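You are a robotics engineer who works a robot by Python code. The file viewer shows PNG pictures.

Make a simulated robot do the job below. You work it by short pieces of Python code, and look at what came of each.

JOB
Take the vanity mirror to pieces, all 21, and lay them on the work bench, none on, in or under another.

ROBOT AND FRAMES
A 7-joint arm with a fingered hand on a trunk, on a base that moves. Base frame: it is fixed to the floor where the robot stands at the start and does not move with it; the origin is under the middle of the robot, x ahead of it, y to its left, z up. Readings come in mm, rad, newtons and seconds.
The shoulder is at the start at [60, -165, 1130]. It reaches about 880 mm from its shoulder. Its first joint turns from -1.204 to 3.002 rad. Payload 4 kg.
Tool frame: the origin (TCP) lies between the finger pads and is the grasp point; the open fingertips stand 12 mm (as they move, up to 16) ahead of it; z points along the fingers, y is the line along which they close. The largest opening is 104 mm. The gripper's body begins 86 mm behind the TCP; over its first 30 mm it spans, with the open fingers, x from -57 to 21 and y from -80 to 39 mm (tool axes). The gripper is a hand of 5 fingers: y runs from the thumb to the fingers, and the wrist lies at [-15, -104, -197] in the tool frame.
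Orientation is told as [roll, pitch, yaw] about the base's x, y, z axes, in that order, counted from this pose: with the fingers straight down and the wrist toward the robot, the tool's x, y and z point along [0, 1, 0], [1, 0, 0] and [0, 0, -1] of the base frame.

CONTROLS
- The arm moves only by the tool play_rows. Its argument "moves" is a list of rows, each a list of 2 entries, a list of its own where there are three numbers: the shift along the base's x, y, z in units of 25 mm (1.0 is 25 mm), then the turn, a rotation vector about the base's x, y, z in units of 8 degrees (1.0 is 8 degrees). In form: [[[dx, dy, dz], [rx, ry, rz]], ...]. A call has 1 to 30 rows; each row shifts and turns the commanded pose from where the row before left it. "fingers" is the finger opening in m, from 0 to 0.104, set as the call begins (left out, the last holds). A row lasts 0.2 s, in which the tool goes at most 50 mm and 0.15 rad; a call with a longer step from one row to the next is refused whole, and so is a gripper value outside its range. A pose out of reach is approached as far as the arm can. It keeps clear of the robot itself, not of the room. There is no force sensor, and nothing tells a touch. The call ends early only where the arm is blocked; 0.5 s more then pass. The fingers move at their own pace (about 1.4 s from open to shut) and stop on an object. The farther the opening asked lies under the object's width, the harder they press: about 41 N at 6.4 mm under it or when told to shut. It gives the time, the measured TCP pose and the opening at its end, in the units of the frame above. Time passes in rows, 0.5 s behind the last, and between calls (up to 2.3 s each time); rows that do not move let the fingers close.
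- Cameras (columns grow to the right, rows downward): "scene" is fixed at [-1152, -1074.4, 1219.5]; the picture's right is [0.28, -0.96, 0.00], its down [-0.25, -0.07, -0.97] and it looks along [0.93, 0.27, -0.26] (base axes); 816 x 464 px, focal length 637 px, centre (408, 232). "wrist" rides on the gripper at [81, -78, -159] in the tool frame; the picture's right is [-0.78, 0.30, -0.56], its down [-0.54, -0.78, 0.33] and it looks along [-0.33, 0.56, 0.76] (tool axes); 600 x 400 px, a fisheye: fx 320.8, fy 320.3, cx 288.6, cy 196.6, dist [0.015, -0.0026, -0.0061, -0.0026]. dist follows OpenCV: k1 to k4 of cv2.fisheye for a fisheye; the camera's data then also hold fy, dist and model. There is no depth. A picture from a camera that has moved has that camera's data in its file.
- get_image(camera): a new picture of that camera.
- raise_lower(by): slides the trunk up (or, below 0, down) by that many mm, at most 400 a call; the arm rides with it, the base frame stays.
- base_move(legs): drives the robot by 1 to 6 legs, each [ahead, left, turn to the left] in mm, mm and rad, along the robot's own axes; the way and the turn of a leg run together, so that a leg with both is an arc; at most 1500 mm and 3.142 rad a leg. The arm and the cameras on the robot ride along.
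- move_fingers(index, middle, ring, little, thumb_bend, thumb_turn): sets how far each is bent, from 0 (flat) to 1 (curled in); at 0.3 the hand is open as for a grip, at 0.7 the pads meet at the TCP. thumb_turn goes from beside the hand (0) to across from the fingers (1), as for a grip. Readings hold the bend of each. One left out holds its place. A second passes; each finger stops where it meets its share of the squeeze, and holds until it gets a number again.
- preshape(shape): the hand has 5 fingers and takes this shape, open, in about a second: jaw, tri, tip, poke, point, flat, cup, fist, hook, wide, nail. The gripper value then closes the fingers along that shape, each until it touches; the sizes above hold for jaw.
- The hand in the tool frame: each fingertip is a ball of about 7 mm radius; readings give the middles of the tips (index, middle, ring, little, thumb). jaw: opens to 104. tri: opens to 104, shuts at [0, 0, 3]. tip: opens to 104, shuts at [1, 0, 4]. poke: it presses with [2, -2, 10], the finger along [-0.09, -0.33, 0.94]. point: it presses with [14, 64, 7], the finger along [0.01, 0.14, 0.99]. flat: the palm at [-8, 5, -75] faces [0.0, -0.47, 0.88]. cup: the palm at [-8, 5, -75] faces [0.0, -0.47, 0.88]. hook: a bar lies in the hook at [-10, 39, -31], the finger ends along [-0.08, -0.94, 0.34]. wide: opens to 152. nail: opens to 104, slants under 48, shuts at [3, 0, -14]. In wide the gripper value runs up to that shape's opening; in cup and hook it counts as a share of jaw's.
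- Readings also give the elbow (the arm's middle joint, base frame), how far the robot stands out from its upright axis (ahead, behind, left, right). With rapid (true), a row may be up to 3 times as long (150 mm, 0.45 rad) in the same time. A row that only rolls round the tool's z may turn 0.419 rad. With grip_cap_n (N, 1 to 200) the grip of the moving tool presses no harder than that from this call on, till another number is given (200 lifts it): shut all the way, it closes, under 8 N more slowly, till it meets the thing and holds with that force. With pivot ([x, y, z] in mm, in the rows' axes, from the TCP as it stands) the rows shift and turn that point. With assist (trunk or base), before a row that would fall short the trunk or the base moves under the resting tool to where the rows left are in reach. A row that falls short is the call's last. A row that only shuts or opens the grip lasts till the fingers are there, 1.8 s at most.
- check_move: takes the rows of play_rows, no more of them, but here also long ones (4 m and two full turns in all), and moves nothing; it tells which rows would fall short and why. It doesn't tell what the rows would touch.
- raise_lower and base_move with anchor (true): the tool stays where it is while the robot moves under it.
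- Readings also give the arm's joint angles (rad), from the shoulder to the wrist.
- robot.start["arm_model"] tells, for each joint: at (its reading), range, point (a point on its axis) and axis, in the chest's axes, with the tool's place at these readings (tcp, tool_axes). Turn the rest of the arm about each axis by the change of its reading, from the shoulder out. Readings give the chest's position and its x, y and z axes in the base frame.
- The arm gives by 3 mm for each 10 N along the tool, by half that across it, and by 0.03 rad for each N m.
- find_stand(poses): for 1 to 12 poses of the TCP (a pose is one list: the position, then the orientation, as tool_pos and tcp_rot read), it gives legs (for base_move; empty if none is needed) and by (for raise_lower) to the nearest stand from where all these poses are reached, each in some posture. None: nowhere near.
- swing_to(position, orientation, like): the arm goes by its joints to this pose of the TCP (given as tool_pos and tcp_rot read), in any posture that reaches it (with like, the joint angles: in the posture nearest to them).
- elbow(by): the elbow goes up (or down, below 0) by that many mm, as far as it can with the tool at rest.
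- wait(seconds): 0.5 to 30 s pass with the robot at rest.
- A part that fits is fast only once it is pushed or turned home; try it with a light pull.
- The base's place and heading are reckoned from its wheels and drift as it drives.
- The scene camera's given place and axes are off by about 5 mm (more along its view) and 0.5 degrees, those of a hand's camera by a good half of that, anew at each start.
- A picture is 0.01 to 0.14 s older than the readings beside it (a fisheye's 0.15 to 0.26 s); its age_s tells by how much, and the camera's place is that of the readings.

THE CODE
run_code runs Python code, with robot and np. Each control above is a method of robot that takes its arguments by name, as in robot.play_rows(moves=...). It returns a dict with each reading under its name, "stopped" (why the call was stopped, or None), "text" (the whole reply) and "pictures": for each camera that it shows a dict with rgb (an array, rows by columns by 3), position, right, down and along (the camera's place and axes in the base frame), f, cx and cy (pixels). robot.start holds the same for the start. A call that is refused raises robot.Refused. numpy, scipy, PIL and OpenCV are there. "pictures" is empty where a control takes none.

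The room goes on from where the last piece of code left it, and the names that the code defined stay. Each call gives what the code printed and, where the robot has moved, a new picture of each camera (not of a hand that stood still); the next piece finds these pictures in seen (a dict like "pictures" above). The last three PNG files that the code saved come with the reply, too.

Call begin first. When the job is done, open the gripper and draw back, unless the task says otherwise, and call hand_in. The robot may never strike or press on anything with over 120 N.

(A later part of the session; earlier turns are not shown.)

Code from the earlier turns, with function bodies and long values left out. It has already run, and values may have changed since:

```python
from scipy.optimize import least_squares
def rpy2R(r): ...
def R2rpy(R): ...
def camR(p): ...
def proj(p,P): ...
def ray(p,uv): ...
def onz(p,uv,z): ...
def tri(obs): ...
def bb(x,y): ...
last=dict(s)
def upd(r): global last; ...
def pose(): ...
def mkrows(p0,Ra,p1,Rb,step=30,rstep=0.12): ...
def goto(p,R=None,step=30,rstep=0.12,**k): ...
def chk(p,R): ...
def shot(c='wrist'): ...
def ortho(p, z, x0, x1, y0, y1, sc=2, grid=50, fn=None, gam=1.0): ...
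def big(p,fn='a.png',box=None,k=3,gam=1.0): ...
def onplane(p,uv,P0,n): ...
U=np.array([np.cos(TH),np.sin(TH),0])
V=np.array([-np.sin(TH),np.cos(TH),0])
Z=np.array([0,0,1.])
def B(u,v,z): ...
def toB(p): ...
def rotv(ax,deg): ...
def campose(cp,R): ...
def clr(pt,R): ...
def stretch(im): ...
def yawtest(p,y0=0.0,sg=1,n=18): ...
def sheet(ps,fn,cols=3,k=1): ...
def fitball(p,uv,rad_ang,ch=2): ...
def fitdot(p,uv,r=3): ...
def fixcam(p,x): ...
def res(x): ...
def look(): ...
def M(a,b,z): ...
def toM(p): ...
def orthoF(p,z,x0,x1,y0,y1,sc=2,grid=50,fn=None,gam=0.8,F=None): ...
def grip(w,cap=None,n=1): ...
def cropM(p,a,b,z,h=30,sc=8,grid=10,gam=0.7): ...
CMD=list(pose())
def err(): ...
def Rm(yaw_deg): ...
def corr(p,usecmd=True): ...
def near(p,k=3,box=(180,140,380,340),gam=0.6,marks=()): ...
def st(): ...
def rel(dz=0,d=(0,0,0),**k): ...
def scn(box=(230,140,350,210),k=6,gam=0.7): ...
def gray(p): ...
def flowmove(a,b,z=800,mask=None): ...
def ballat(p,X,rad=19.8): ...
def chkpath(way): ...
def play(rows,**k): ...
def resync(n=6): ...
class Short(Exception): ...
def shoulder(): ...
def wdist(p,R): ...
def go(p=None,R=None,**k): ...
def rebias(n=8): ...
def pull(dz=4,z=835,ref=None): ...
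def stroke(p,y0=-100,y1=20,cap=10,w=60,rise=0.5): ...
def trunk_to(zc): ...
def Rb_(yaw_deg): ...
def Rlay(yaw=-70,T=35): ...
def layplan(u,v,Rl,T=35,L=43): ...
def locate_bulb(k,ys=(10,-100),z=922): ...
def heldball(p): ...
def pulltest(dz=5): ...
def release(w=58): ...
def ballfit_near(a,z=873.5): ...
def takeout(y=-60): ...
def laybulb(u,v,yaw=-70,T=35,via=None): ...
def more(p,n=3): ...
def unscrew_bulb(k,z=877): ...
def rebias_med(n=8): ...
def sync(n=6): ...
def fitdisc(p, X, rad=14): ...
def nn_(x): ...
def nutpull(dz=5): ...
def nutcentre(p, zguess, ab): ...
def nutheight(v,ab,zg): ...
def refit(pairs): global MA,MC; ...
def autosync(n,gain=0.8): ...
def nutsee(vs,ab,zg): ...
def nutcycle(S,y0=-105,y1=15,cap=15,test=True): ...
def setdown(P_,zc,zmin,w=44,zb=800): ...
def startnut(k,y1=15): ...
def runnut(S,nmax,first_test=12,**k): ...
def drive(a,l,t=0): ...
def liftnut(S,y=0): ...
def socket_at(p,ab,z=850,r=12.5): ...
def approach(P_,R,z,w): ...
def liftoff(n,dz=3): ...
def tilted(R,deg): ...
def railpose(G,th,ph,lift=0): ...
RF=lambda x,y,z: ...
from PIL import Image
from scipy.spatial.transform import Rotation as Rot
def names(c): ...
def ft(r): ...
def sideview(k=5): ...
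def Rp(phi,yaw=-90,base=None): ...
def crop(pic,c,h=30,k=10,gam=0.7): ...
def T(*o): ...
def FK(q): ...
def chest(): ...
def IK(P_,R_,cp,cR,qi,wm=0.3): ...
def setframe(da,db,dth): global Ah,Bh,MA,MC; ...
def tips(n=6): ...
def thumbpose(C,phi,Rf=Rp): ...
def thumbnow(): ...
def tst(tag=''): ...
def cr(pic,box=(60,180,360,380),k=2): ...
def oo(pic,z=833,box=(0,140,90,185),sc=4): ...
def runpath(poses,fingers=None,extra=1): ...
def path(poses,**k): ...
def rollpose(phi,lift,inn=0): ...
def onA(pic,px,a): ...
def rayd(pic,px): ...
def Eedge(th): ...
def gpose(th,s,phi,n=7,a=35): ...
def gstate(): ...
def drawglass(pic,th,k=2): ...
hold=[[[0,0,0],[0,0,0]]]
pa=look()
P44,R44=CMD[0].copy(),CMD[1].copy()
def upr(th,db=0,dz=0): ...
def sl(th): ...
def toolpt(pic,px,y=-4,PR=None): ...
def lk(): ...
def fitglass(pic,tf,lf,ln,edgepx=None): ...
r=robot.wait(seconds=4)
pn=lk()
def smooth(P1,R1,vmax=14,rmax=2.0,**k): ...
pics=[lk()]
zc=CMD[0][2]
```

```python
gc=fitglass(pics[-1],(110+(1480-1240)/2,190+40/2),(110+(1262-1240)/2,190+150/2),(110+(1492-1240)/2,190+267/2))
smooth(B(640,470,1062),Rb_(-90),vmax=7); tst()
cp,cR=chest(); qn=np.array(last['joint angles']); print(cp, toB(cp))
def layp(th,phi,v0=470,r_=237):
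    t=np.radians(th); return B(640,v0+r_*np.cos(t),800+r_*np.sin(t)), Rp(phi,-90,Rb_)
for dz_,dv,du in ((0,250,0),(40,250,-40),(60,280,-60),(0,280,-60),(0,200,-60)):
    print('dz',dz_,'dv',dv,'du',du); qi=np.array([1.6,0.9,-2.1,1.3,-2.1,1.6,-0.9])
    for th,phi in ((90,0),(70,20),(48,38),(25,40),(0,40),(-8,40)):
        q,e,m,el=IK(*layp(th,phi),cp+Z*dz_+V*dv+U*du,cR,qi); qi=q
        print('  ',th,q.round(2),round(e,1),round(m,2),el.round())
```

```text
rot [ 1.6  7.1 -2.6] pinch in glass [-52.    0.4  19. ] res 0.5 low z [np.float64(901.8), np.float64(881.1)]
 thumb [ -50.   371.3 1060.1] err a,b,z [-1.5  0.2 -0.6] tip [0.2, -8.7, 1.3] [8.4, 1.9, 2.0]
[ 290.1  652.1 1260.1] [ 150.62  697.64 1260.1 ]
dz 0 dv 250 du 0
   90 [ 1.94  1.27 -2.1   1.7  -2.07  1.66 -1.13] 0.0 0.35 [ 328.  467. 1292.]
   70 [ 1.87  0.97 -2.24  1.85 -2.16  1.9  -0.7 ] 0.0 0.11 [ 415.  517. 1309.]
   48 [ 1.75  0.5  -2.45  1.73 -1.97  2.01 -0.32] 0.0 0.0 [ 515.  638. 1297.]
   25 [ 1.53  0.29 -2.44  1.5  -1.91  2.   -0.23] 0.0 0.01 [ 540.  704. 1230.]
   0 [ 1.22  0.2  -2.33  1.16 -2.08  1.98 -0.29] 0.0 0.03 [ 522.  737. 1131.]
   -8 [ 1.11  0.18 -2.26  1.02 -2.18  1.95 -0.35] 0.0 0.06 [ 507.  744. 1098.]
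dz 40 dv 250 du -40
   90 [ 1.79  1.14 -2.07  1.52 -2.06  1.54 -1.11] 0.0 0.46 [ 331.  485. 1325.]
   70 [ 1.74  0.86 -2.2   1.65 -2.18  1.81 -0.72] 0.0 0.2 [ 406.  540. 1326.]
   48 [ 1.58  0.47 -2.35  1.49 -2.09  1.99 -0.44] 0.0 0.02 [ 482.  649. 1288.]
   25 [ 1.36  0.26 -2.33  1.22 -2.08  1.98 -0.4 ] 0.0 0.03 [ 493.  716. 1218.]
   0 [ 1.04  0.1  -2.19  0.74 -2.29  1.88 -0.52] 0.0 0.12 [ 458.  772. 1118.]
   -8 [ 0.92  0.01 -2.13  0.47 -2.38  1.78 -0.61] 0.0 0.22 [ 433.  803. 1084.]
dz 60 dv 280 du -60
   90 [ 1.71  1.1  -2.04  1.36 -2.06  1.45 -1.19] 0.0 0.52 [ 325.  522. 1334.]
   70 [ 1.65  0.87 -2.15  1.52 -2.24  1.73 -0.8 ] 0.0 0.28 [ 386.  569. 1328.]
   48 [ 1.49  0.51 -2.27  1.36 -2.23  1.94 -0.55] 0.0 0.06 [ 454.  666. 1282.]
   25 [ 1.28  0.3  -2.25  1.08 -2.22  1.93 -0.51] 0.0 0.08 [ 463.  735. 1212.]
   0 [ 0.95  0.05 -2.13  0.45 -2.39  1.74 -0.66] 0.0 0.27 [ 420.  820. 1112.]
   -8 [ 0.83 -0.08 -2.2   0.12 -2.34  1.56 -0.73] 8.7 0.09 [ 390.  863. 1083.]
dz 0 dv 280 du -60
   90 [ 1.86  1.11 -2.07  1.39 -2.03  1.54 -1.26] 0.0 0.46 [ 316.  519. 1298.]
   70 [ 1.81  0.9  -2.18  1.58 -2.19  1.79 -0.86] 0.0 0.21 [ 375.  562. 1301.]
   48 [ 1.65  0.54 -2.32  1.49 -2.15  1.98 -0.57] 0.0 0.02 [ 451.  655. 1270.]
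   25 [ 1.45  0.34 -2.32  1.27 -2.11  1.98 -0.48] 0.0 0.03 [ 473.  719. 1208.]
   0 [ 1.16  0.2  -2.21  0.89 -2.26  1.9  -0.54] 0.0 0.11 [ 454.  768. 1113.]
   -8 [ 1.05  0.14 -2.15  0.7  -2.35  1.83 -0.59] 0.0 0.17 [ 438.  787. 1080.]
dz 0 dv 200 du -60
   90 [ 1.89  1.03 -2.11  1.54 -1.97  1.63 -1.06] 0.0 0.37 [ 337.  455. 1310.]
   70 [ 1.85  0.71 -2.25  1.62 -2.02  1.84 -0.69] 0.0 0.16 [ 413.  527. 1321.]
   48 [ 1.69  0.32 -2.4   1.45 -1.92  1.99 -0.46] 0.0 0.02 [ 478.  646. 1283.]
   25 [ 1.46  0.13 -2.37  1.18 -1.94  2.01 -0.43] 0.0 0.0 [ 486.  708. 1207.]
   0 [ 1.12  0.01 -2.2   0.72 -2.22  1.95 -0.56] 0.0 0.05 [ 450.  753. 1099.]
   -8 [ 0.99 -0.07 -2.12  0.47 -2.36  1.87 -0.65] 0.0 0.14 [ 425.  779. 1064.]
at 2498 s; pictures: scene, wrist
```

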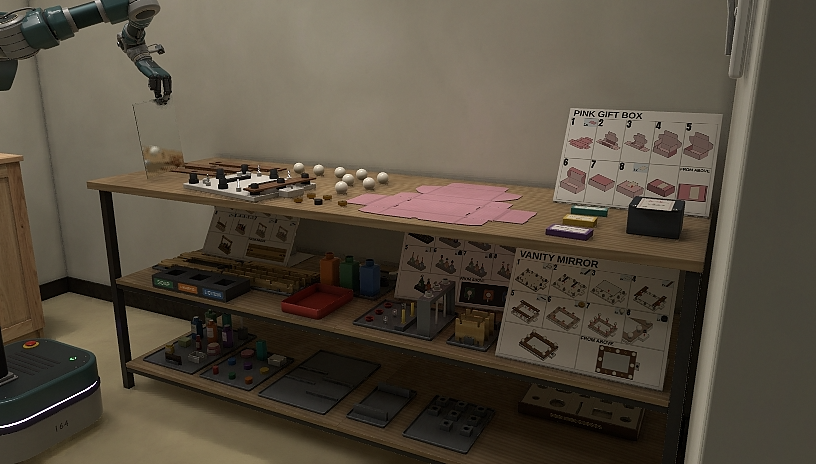

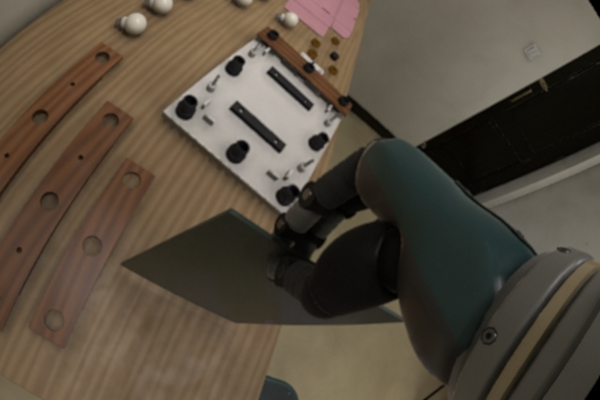

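```python
smooth(CMD[0]+Z*8,CMD[1],vmax=4)
r=robot.base_move(legs=[[-50,250,0]],anchor=True); upd(r); print(r['text'][:600]); tst()
r=robot.raise_lower(by=35,anchor=True); upd(r); print(r['stopped']); tst()
print(toB(np.r_[last['robot x, y, heading'][:2],0]),last['joint angles'],toB(np.array(last['elbow'])))
pn=lk()
```

```text
time_s: 2504.8
tool_pos: [718.4, 318.3, 1069.8]
tcp_rot: [-0.003, 0.005, -1.788]
opening: 0.5
shape: tri
bend: [0.72, 0.72, 1.0, 1.0, 0.67, 1.0]
fingertips: [[8.4, 1.9, 2.0], [-8.8, 2.6, 2.1], [-25.1, -4.7, -65.9], [-37.3, -6.3, -69.1], [0.2, -8.7, 1.3]]
joint angles: [2.122, 1.059, -2.334, 1.503, -1.892, 1.567, -1.164]
elbow: [415.2, 410.4, 1344.2]
trunk travel left (down, up): [-755.0, 155.0]
robot x, y, heading: [285.5, 897.2, -0.2]
stands out: [575.0, 240.0, 240.0, 533.0]
chest position: [288.1, 896.4, 1259.8]
chest axes: [[0.9806, -0.1962, -0.0029], [0.1962, 0.9806, 0.004], [0.0021, -0.00
 thumb [ -48.6  359.4 1068.5] err a,b,z [ -0.2 -11.7  -0.2] tip [0.2, -8.7, 1.3] [8.4, 1.9, 2.0]
None
 thumb [ -48.7  359.6 1067.6] err a,b,z [ -0.3 -11.5  -1.1] tip [0.2, -8.7, 1.3] [8.4, 1.9, 2.0]
[ 96.03 936.43   0.  ] [2.056, 1.056, -2.347, 1.504, -1.909, 1.508, -1.117] [ 325.67  493.94 1364.4 ]
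at 2507 s; pictures: scene, wrist
```

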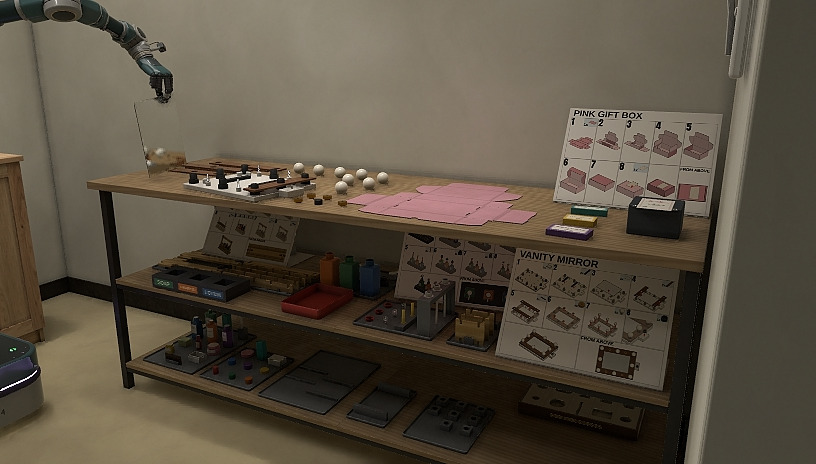

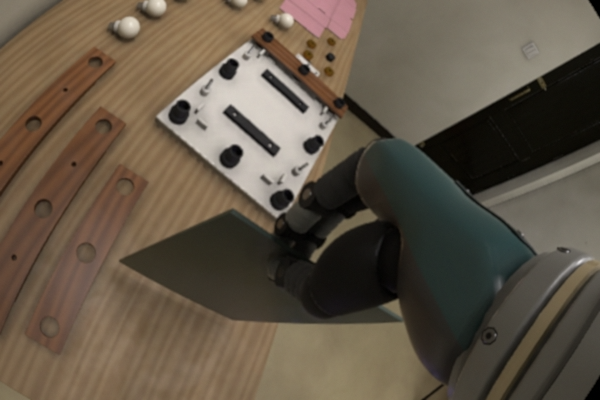

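```python
P_,R_=pose(); CMD[0]=P_.copy(); CMD[1]=R_.copy()
smooth(B(640,470,1062),Rb_(-90),vmax=4); tst(); print(err())
pn=lk()
orthoF(pn,806,480,900,200,720,sc=2,grid=50,fn='o.png',F=B)
Image.fromarray(cr(pn,box=(110,190,420,340),k=4)).save('w2.png')
```

```text
thumb [ -48.7  371.3 1060.9] err a,b,z [-0.3  0.2  0.2] tip [0.2, -8.7, 1.3] [8.4, 1.9, 2.0]
(array([-0.19,  0.31,  0.2 ]), array([-0., -0., -0.]))
at 2509 s; pictures: scene, wrist, o.png, w2.png
```

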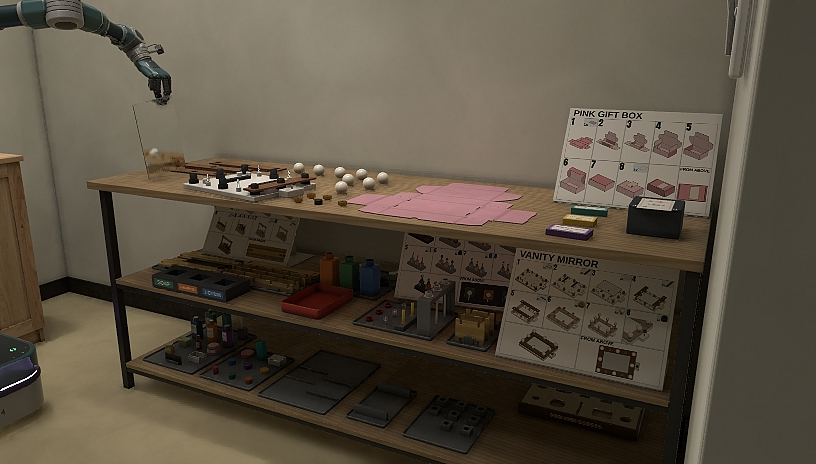

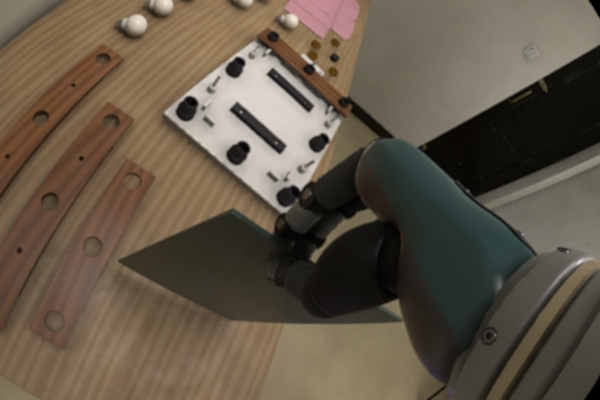

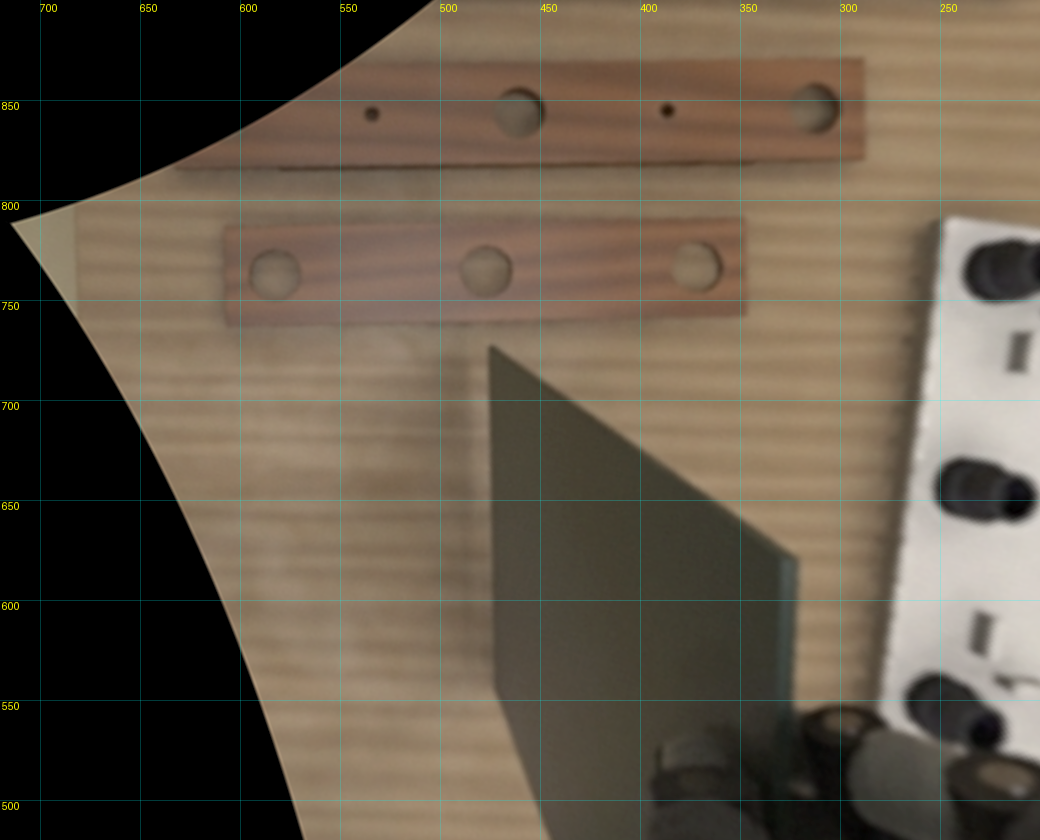

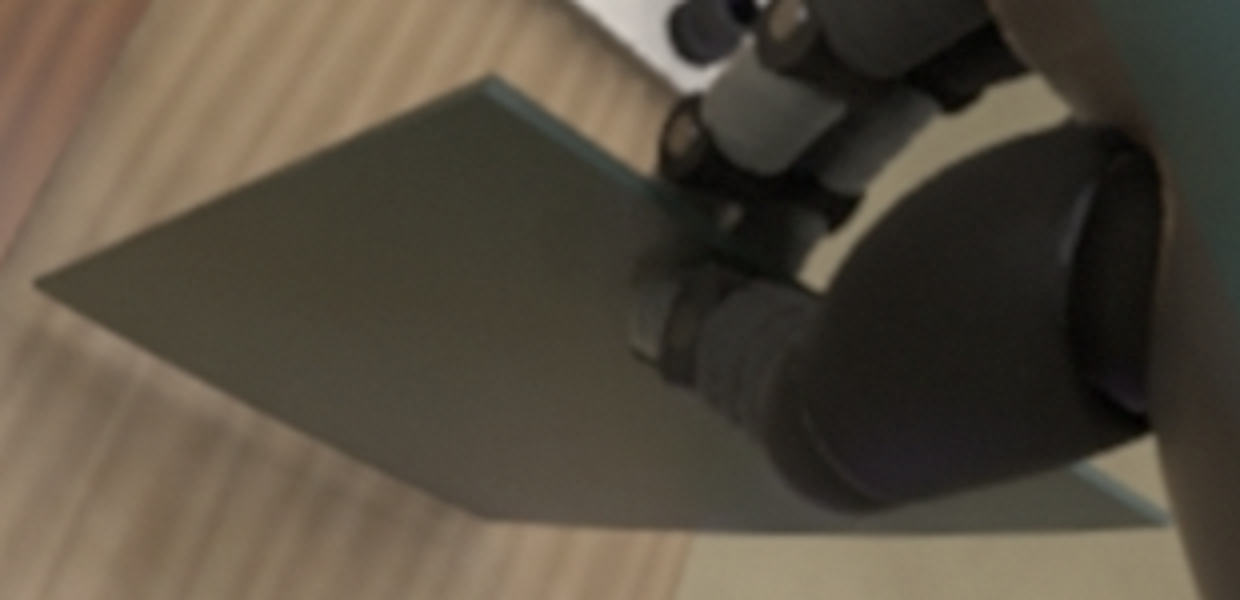

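```python
gc=fitglass(pn,(231.6,209.9),(118.1,260.9),(231.1,319.9))
P_,R_=pose(); print([toB(P_+R_@c_).round(1) for c_ in gc])
smooth(B(605,468,1060),Rb_(-90),vmax=4); tst()
r=robot.wait(seconds=1); upd(r)
pn=lk()
Image.fromarray(cr(pn,box=(110,190,420,340),k=4)).save('w2.png')
```

```text
rot [ 1.2  8.5 -2.4] pinch in glass [-52.2  -0.   18.7] res 0.1 low z [np.float64(835.4), np.float64(809.9)]
[array([ 688.7,  475.6, 1086.6]), array([726.4, 480.6, 835.4]), array([557.4, 474. , 809.9]), array([ 519.7,  469. , 1061.1])]
 thumb [ -84.8  363.  1061.3] err a,b,z [-1.9 -1.2  2.6] tip [0.2, -8.7, 1.3] [8.4, 1.9, 2.0]
at 2513 s; pictures: scene, wrist, w2.png
```

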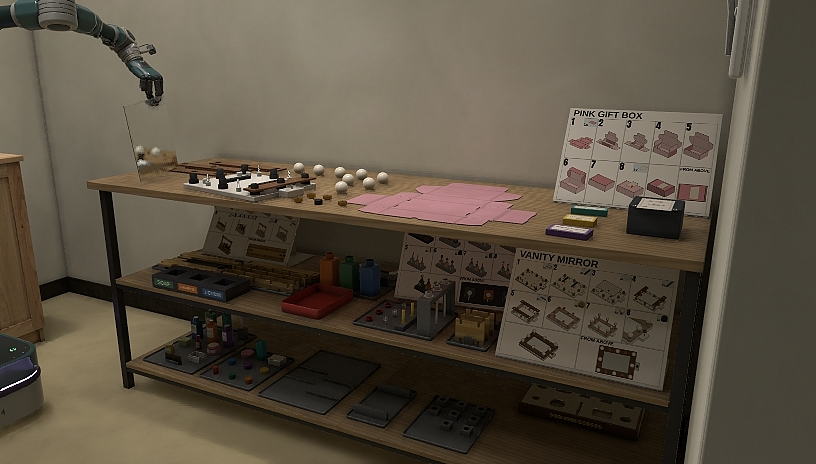

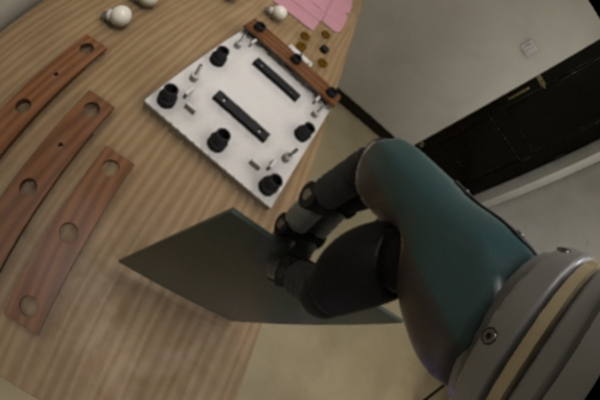

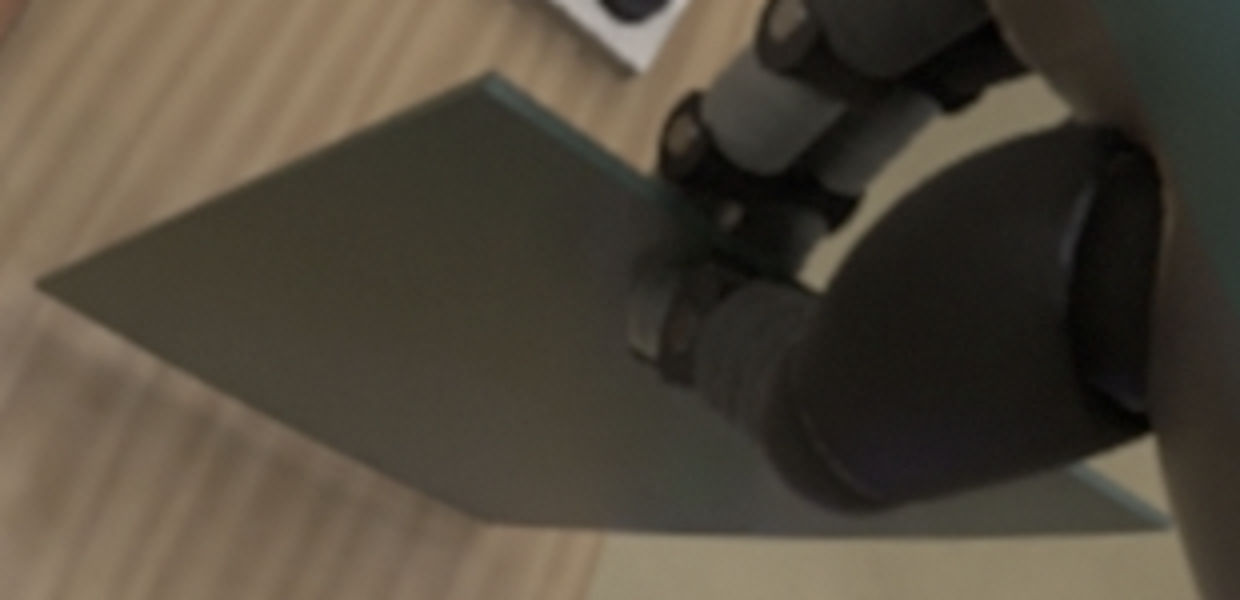

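```python
path([(B(605,468,z_),Rb_(-90)) for z_ in np.linspace(1058.5,1051.5,6)]); tst()
def rock(psi):
    t=np.radians(psi); return B(605-83.0+119*np.cos(t)-235.3*np.sin(t),468,801.2+119*np.sin(t)+235.3*np.cos(t)),Rb_(-90)
print(toB(rock(8.5)[0]),toB(rock(0)[0]))
path([rock(p_) for p_ in np.linspace(8,0,16)]); tst()
pn=lk()
Image.fromarray(cr(pn,box=(110,190,420,340),k=4)).save('w2.png')
```

```text
thumb [ -82.9  363.  1051.5] err a,b,z [-0.1 -1.2  1.3] tip [0.2, -8.7, 1.3] [7.9, 2.3, 2.7]
[ 604.91  468.   1051.5 ] [ 641.   468.  1036.5]
 thumb [ -48.1  369.  1037.1] err a,b,z [-0.9 -0.3  1.9] tip [0.2, -8.7, 1.3] [9.0, 2.5, 2.7]
at 2519 s; pictures: scene, wrist, w2.png
```

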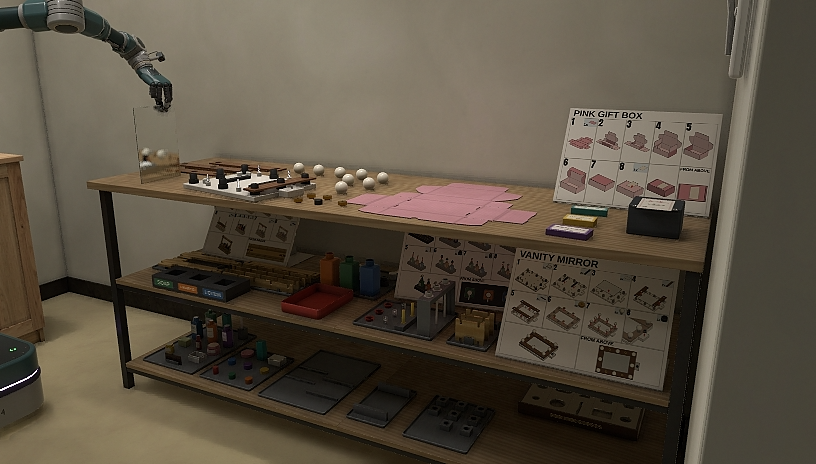

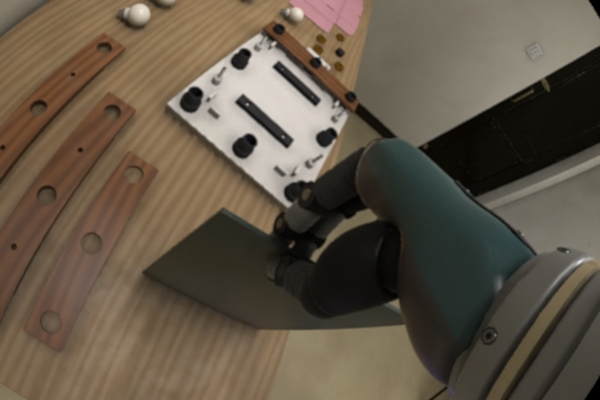

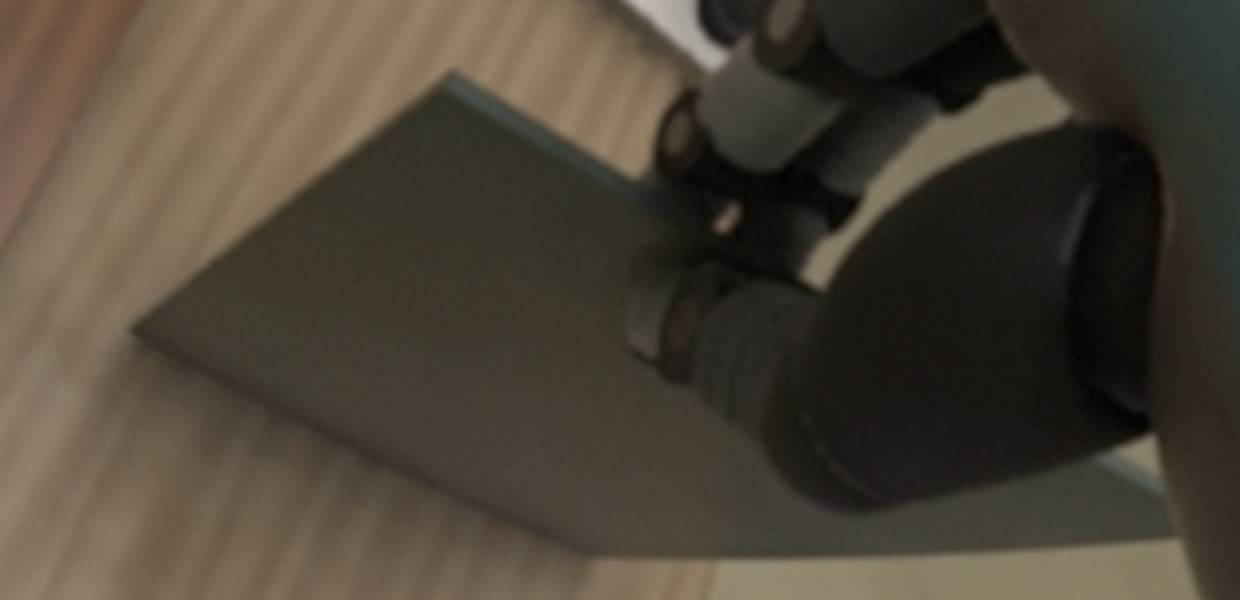

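```python
gc=fitglass(pn,(110+444/4-.4,190+80/4-.4),(110+131/4-.4,190+330/4-.4),(110+590/4-.4,190+553/4-.4))
P_,R_=pose(); print([toB(P_+R_@c_).round(1) for c_ in gc])
print(toB(onz(pn,(142.4,272.1),800)),toB(onz(pn,(257.1,327.9),800)))
v0_=toB(P_+R_@gc[1])[1]/2+toB(P_+R_@gc[2])[1]/2
PIN=np.array([0,-4.,2])
def leanp(th,phi,r_):
    t=np.radians(th); R_=Rp(phi,-90,Rb_)
    return B(641,v0_+r_*np.cos(t),800+r_*np.sin(t))-R_@PIN, R_
pinw=toB(CMD[0]+CMD[1]@PIN); th0=np.degrees(np.arctan2(pinw[2]-800,pinw[1]-v0_)); r0_=np.hypot(pinw[2]-800,pinw[1]-v0_); print(v0_,th0,r0_)
path([leanp(th0+(70-th0)*t,19*t,r0_) for t in np.linspace(0.05,1,18)]); tst(); print(last['joint angles'])
path([leanp(70-20*t,19+16*t,r0_) for t in np.linspace(0.05,1,18)]); tst(); print(last['joint angles'])
pn=lk()
Image.fromarray(cr(pn,box=(110,190,420,340),k=4)).save('w2.png')
```

```text
rot [ 0.3  0.5 -1.4] pinch in glass [-52.6  -0.1  18.3] res 0.1 low z [np.float64(801.0), np.float64(800.2)]
[array([ 692.6,  473. , 1055. ]), array([693.8, 473.5, 801. ]), array([522.9, 469.6, 800.2]), array([ 521.6,  469.1, 1054.1])]
[693.55 473.31 800.  ] [522.93 469.63 800.  ]
471.5651352935247 89.89374889646493 234.5004032135402
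 thumb [ -57.4  448.5 1020.9] err a,b,z [0.4 0.5 2. ] tip [0.7, -8.6, 2.0] [9.0, 2.5, 2.7]
[1.751, 0.827, -2.189, 1.621, -2.145, 1.808, -0.735]
 thumb [-70.1 516.8 978.1] err a,b,z [-1.7  0.5  1.2] tip [-0.2, -8.1, 2.5] [8.0, 1.4, 2.9]
[1.574, 0.513, -2.243, 1.492, -2.15, 2.012, -0.511]
at 2527 s; pictures: scene, wrist, w2.png
```

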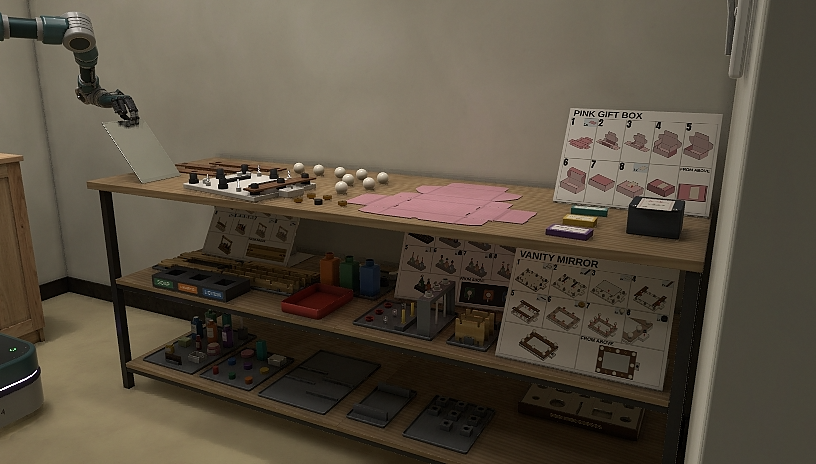

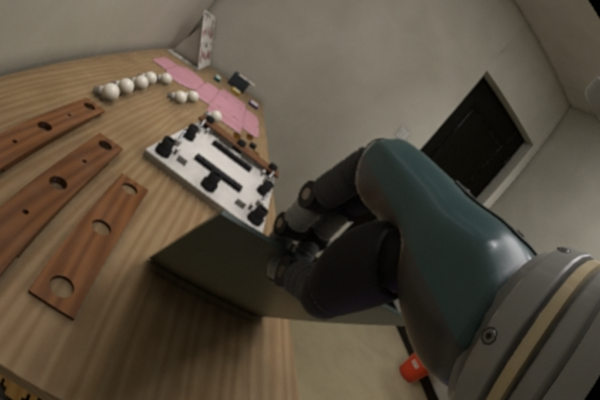

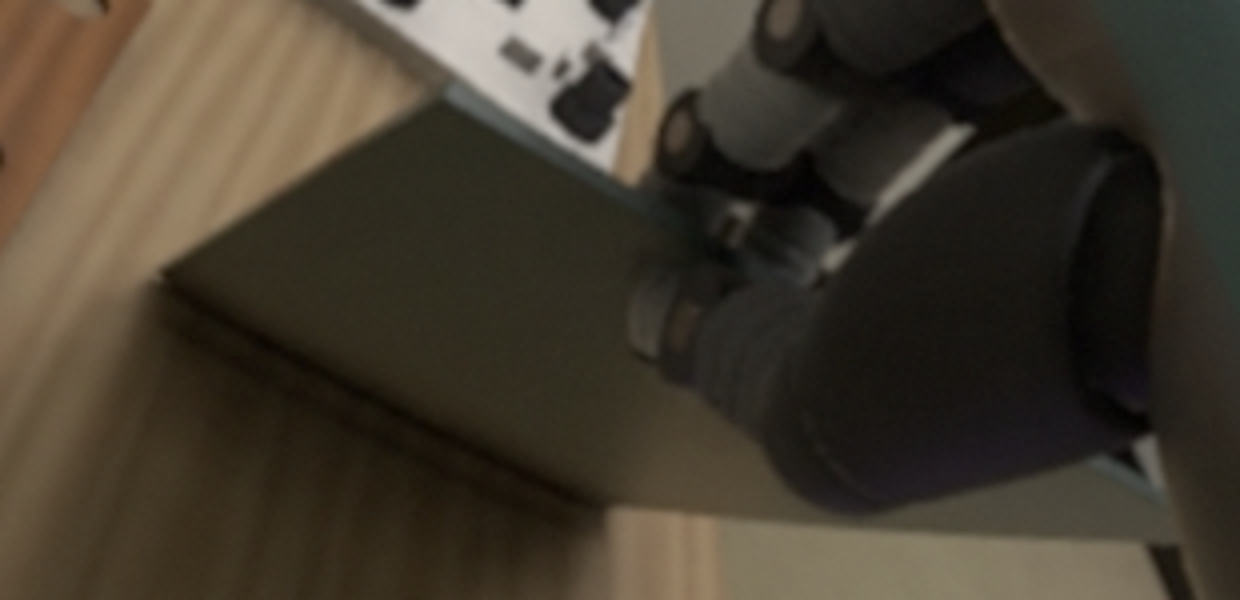

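```python
path([leanp(50-4*t,35,r0_) for t in np.linspace(0.2,1,5)]); tst()
r=robot.play_rows(moves=hold*4,fingers=0.024,grip_cap_n=12); upd(r); tst(); print(r['opening'],r['fingertips'])
pn=lk()
Image.fromarray(cr(pn,box=(110,190,420,400),k=4)).save('w2.png')
P_,R_=pose(); C=toB(P_+R_@np.array(last['fingertips'][4])); d=np.array([C[1]-v0_,C[2]-800]); print(C,np.linalg.norm(d),np.degrees(np.arctan2(d[1],d[0])))
```

```text
thumb [-71.  527.6 966.8] err a,b,z [-0.9 -0.9  0.9] tip [-0.2, -8.1, 2.5] [7.6, 2.6, 2.4]
 thumb [-71.  536.8 958.9] err a,b,z [-1.1 -1.   0.6] tip [1.2, -20.1, 3.4] [9.1, 19.0, 4.2]
25.3 [[9.1, 19.0, 4.2], [-9.8, 18.7, 4.4], [-25.2, -7.3, -55.9], [-36.0, -9.0, -62.1], [1.2, -20.1, 3.4]]
[639.76 645.69 959.06] 235.8406011624043 42.410273682571365
at 2531 s; pictures: scene, wrist, w2.png
```

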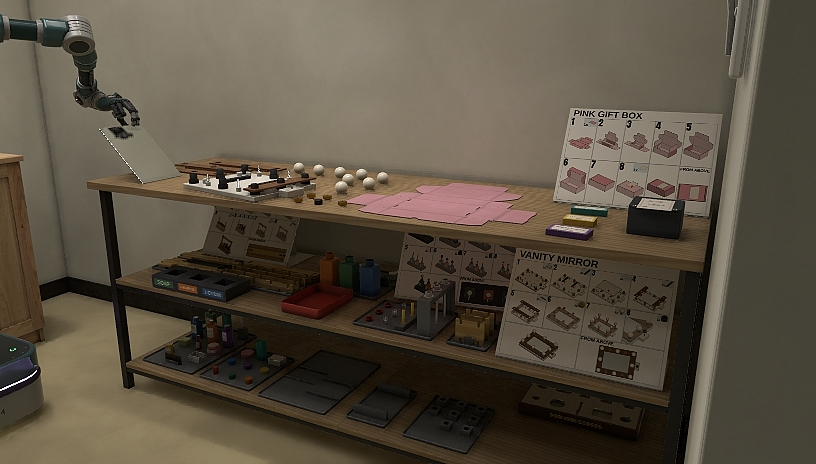

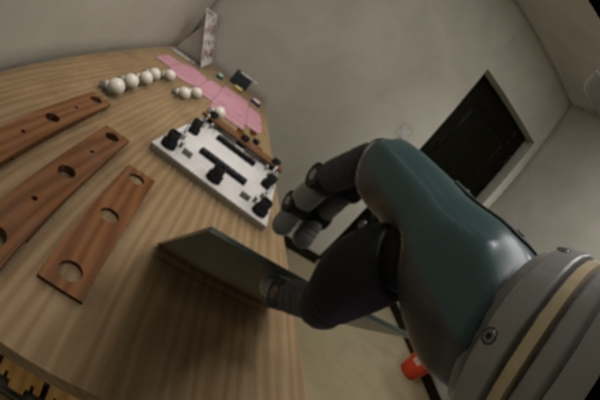

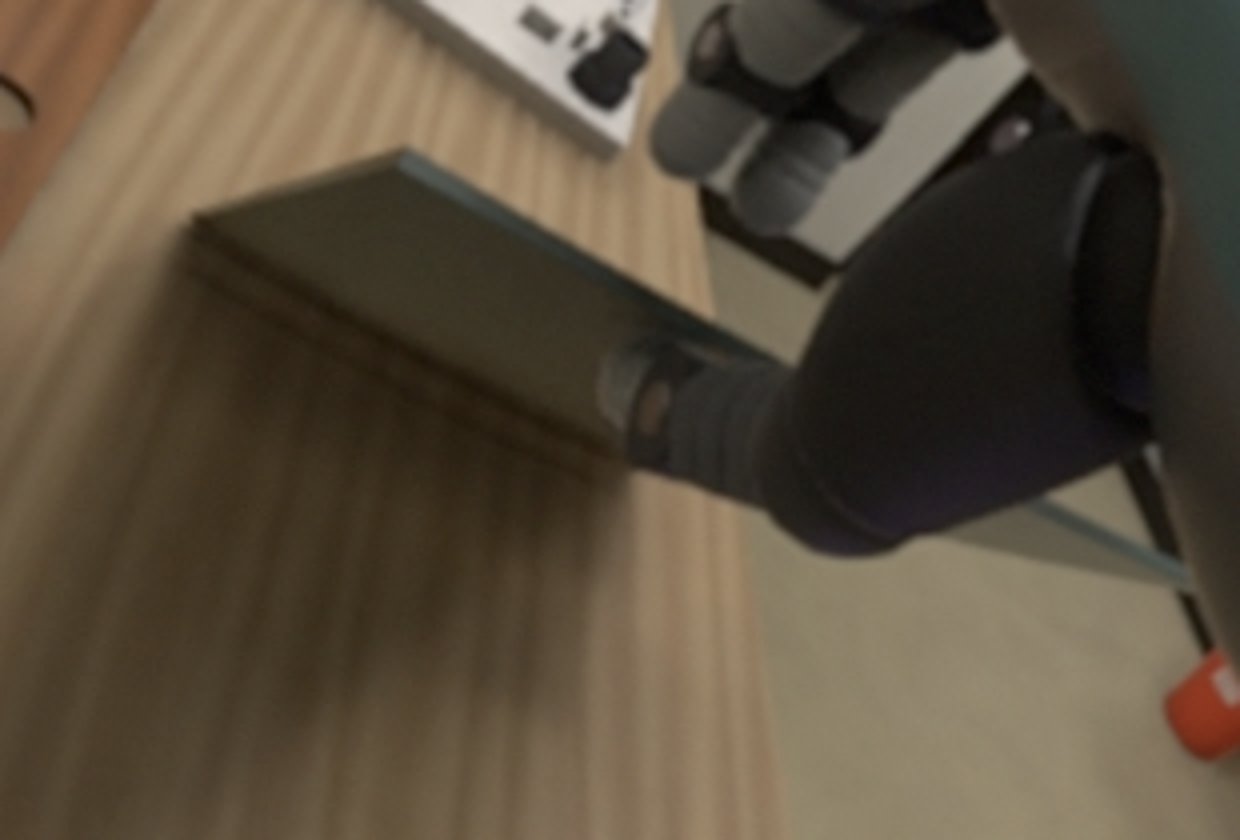

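```python
r=robot.play_rows(moves=hold*4,fingers=0.046); upd(r); print(r['opening'],r['fingertips'])
TH_=np.array([0,-30.5,3.1])
def thB():
    P_,R_=pose(); C=toB(P_+R_@np.array(last['fingertips'][4])); d=np.array([C[1]-v0_,C[2]-800]); return C.round(1),round(np.linalg.norm(d),1),round(np.degrees(np.arctan2(d[1],d[0])),1)
print(thB())
C=toB(CMD[0]+CMD[1]@TH_); d=np.array([C[1]-v0_,C[2]-800]); r1_=np.linalg.norm(d); t1_=np.degrees(np.arctan2(d[1],d[0])); print(r1_,t1_)
def leant(th,phi,r_):
    t=np.radians(th); R_=Rp(phi,-90,Rb_)
    return B(641,v0_+r_*np.cos(t),800+r_*np.sin(t))-R_@TH_, R_
path([leant(t1_+(24-t1_)*t,35+1*t,r1_+1*t) for t in np.linspace(0.07,1,15)]); print(thB(),last['joint angles'])
pics=[lk()]
path([leant(24-14*t,36+3*t,r1_+1+0.5*t) for t in np.linspace(0.07,1,15)]); print(thB(),last['joint angles'])
pics.append(lk())
Image.fromarray(np.hstack([cr(p_,box=(100,170,440,400),k=2) for p_ in pics])).save('w2.png')
```

```text
45.9 [[8.8, 29.6, 4.2], [-9.5, 30.1, 4.6], [-25.2, -7.3, -55.9], [-36.0, -9.0, -62.1], [0.2, -32.5, 2.9]]
(array([640.1, 656.4, 952.2]), np.float64(239.4), np.float64(39.5))
239.01589676851657 39.67164365125516
(array([640.9, 692.6, 896.8]), np.float64(241.3), np.float64(23.7)) [1.405, 0.342, -2.231, 1.293, -2.136, 1.995, -0.452]
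(array([640. , 709.5, 841.1]), np.float64(241.5), np.float64(9.8)) [1.257, 0.208, -2.262, 1.059, -2.161, 1.955, -0.456]
at 2541 s; pictures: scene, wrist, w2.png
```

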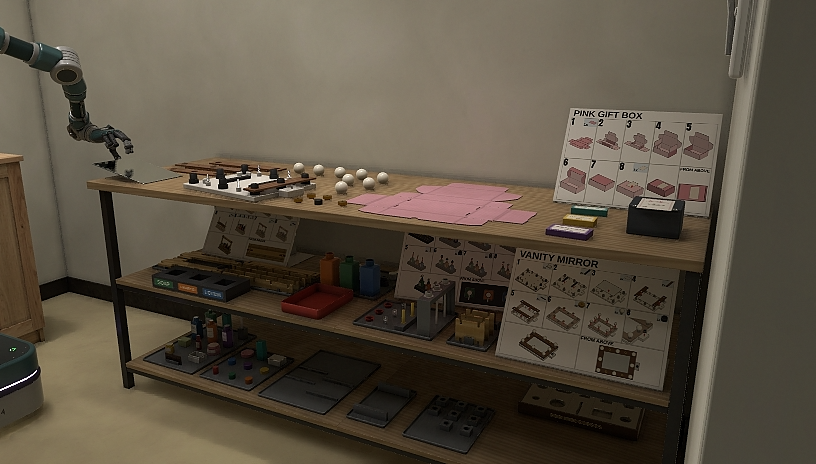

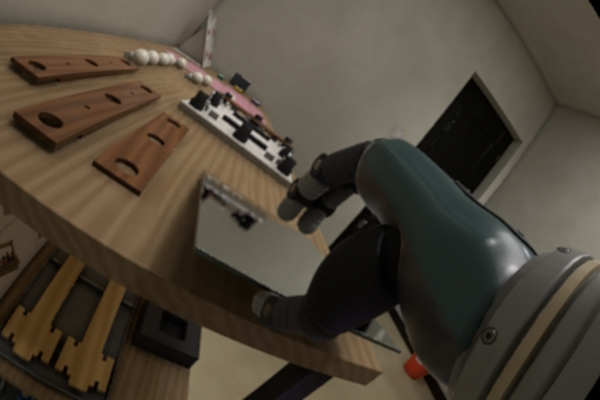

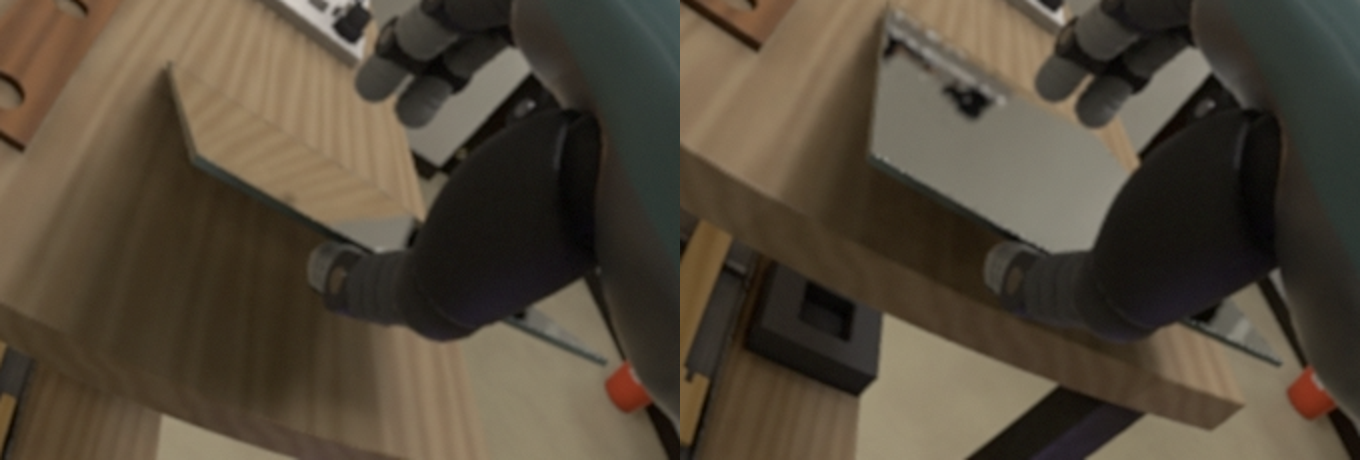

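```python
path([leant(10-9*t,39+1*t,r1_+1.5) for t in np.linspace(0.08,1,13)]); print(thB())
path([leant(1-7*t,40,r1_+1.5) for t in np.linspace(0.05,1,20)]); print(thB(),last['joint angles'])
pics=[lk()]
print('index z',(pose()[0]+pose()[1]@np.array(last['fingertips'][0]))[2])
Image.fromarray(np.hstack([cr(p_,box=(100,140,440,400),k=3) for p_ in pics])).save('w2.png')
```

```text
(array([639.5, 712.4, 805. ]), np.float64(240.9), np.float64(1.2))
(array([639.5, 709.8, 773.9]), np.float64(239.6), np.float64(-6.2)) [1.052, 0.068, -2.253, 0.675, -2.234, 1.836, -0.55]
index z 811.5190492865357
at 2549 s; pictures: scene, wrist, w2.png
```

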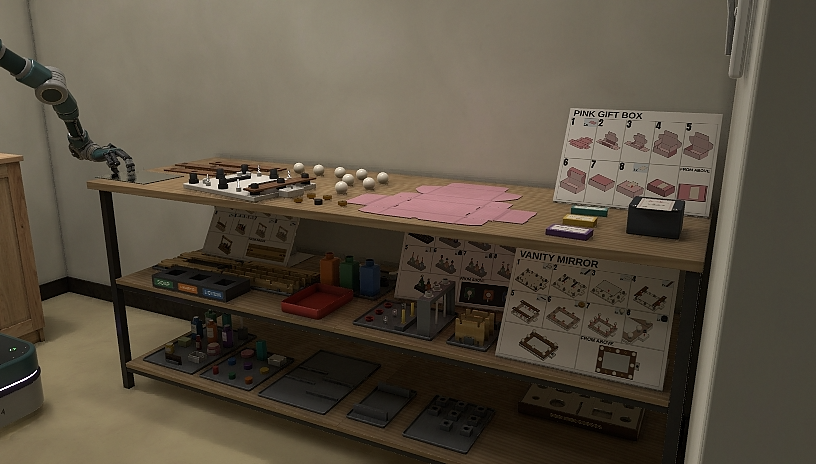

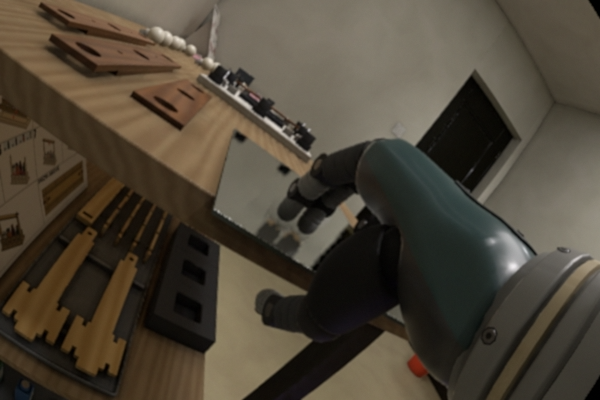

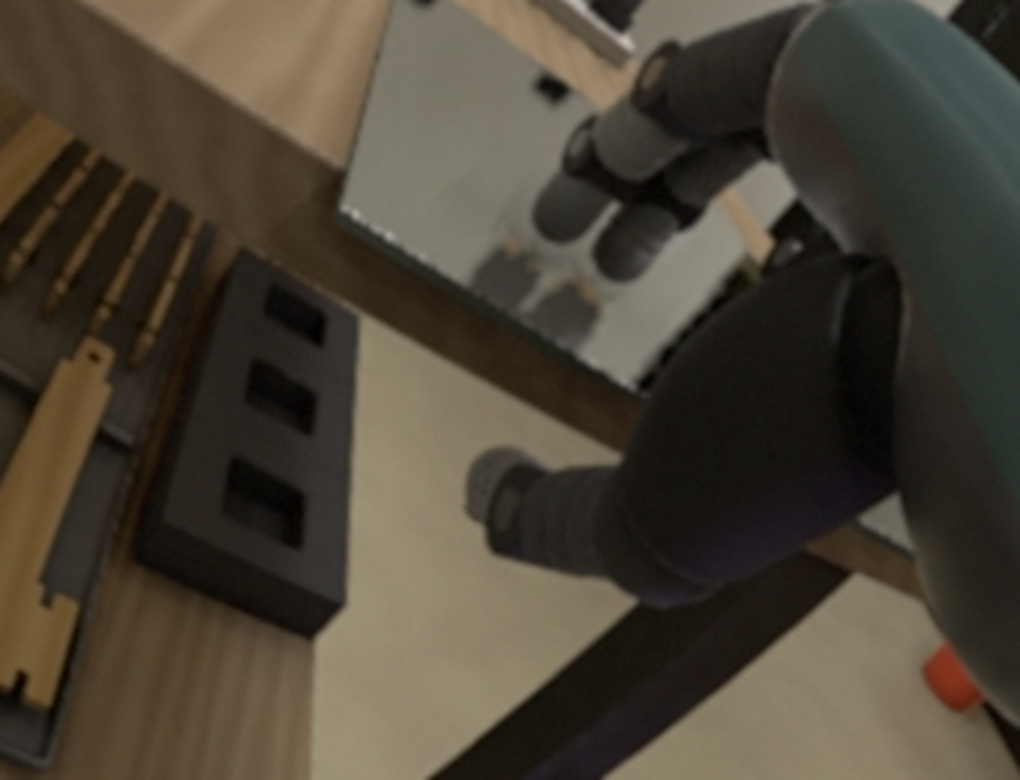

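```python
smooth(CMD[0]+Z*6+V*3,CMD[1],vmax=3)
smooth(CMD[0]+V*32+Z*4,CMD[1],vmax=6); print(thB(),last['joint angles'])
pn=lk()
orthoF(pn,804,480,800,400,800,sc=2,grid=50,fn='o.png',F=B)
```

```text
(array([640. , 745.6, 785.2]), np.float64(274.5), np.float64(-3.1)) [1.058, 0.005, -2.243, 0.651, -2.218, 1.881, -0.56]
at 2552 s; pictures: scene, wrist, o.png
```

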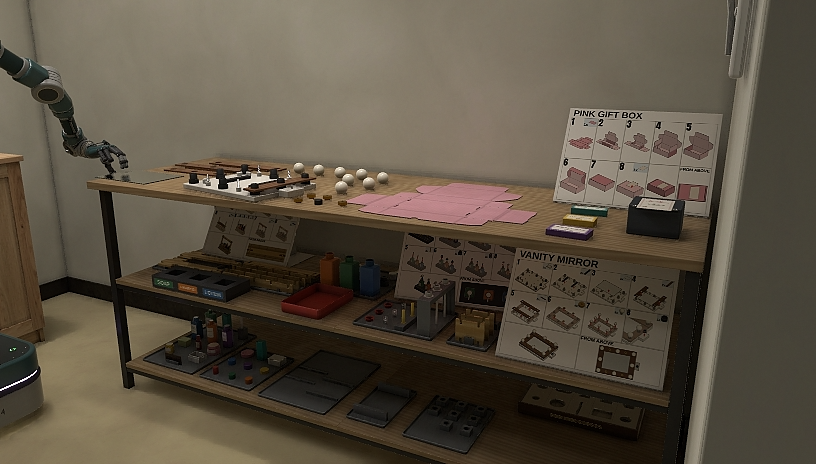

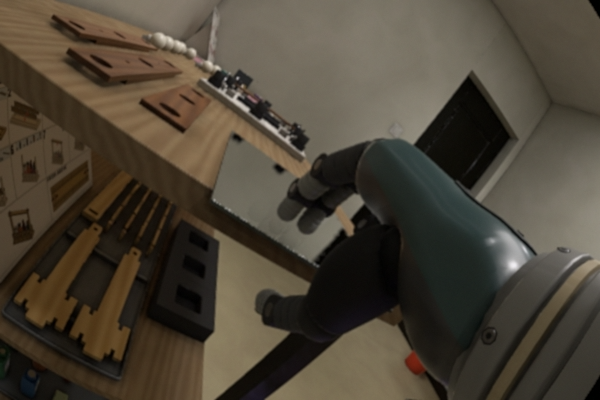

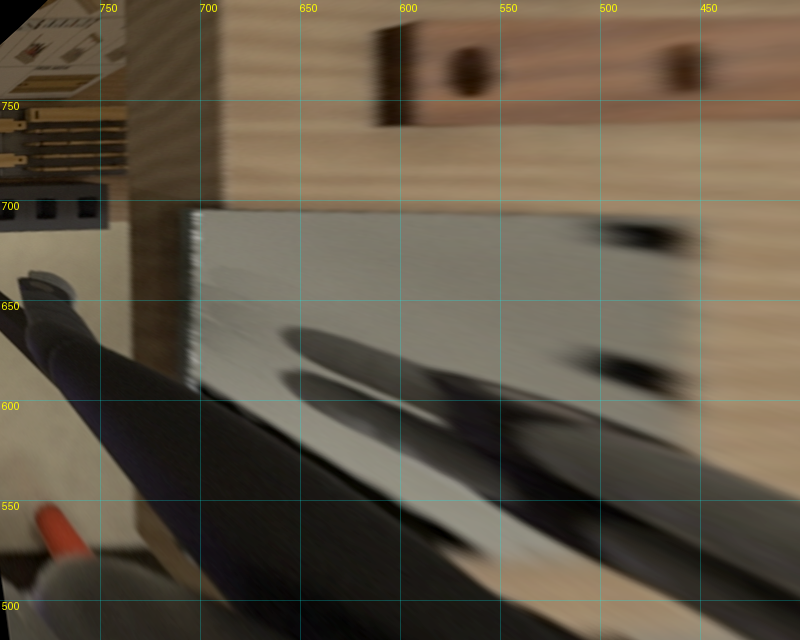

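```python
smooth(CMD[0]+Z*60,CMD[1],vmax=12)
go(B(608,735,880),Rb_(-90),fingers=0.004)
sync(4)
pn=lk()
orthoF(pn,804,450,850,380,780,sc=2,grid=50,fn='o.png',F=B)
print(last['fingertips'],last['joint angles'])
```

```text
rebias [-0.26 -0.43 -1.03 -0.29  0.3  -0.24]
[[9.3, 8.5, 4.4], [-9.1, 9.4, 4.4], [-25.6, -6.9, -54.5], [-37.3, -8.3, -62.3], [0.6, -10.5, 1.9]] [1.375, 0.593, -1.96, 1.592, -2.053, 1.677, -0.422]
at 2560 s; pictures: scene, wrist, o.png
```

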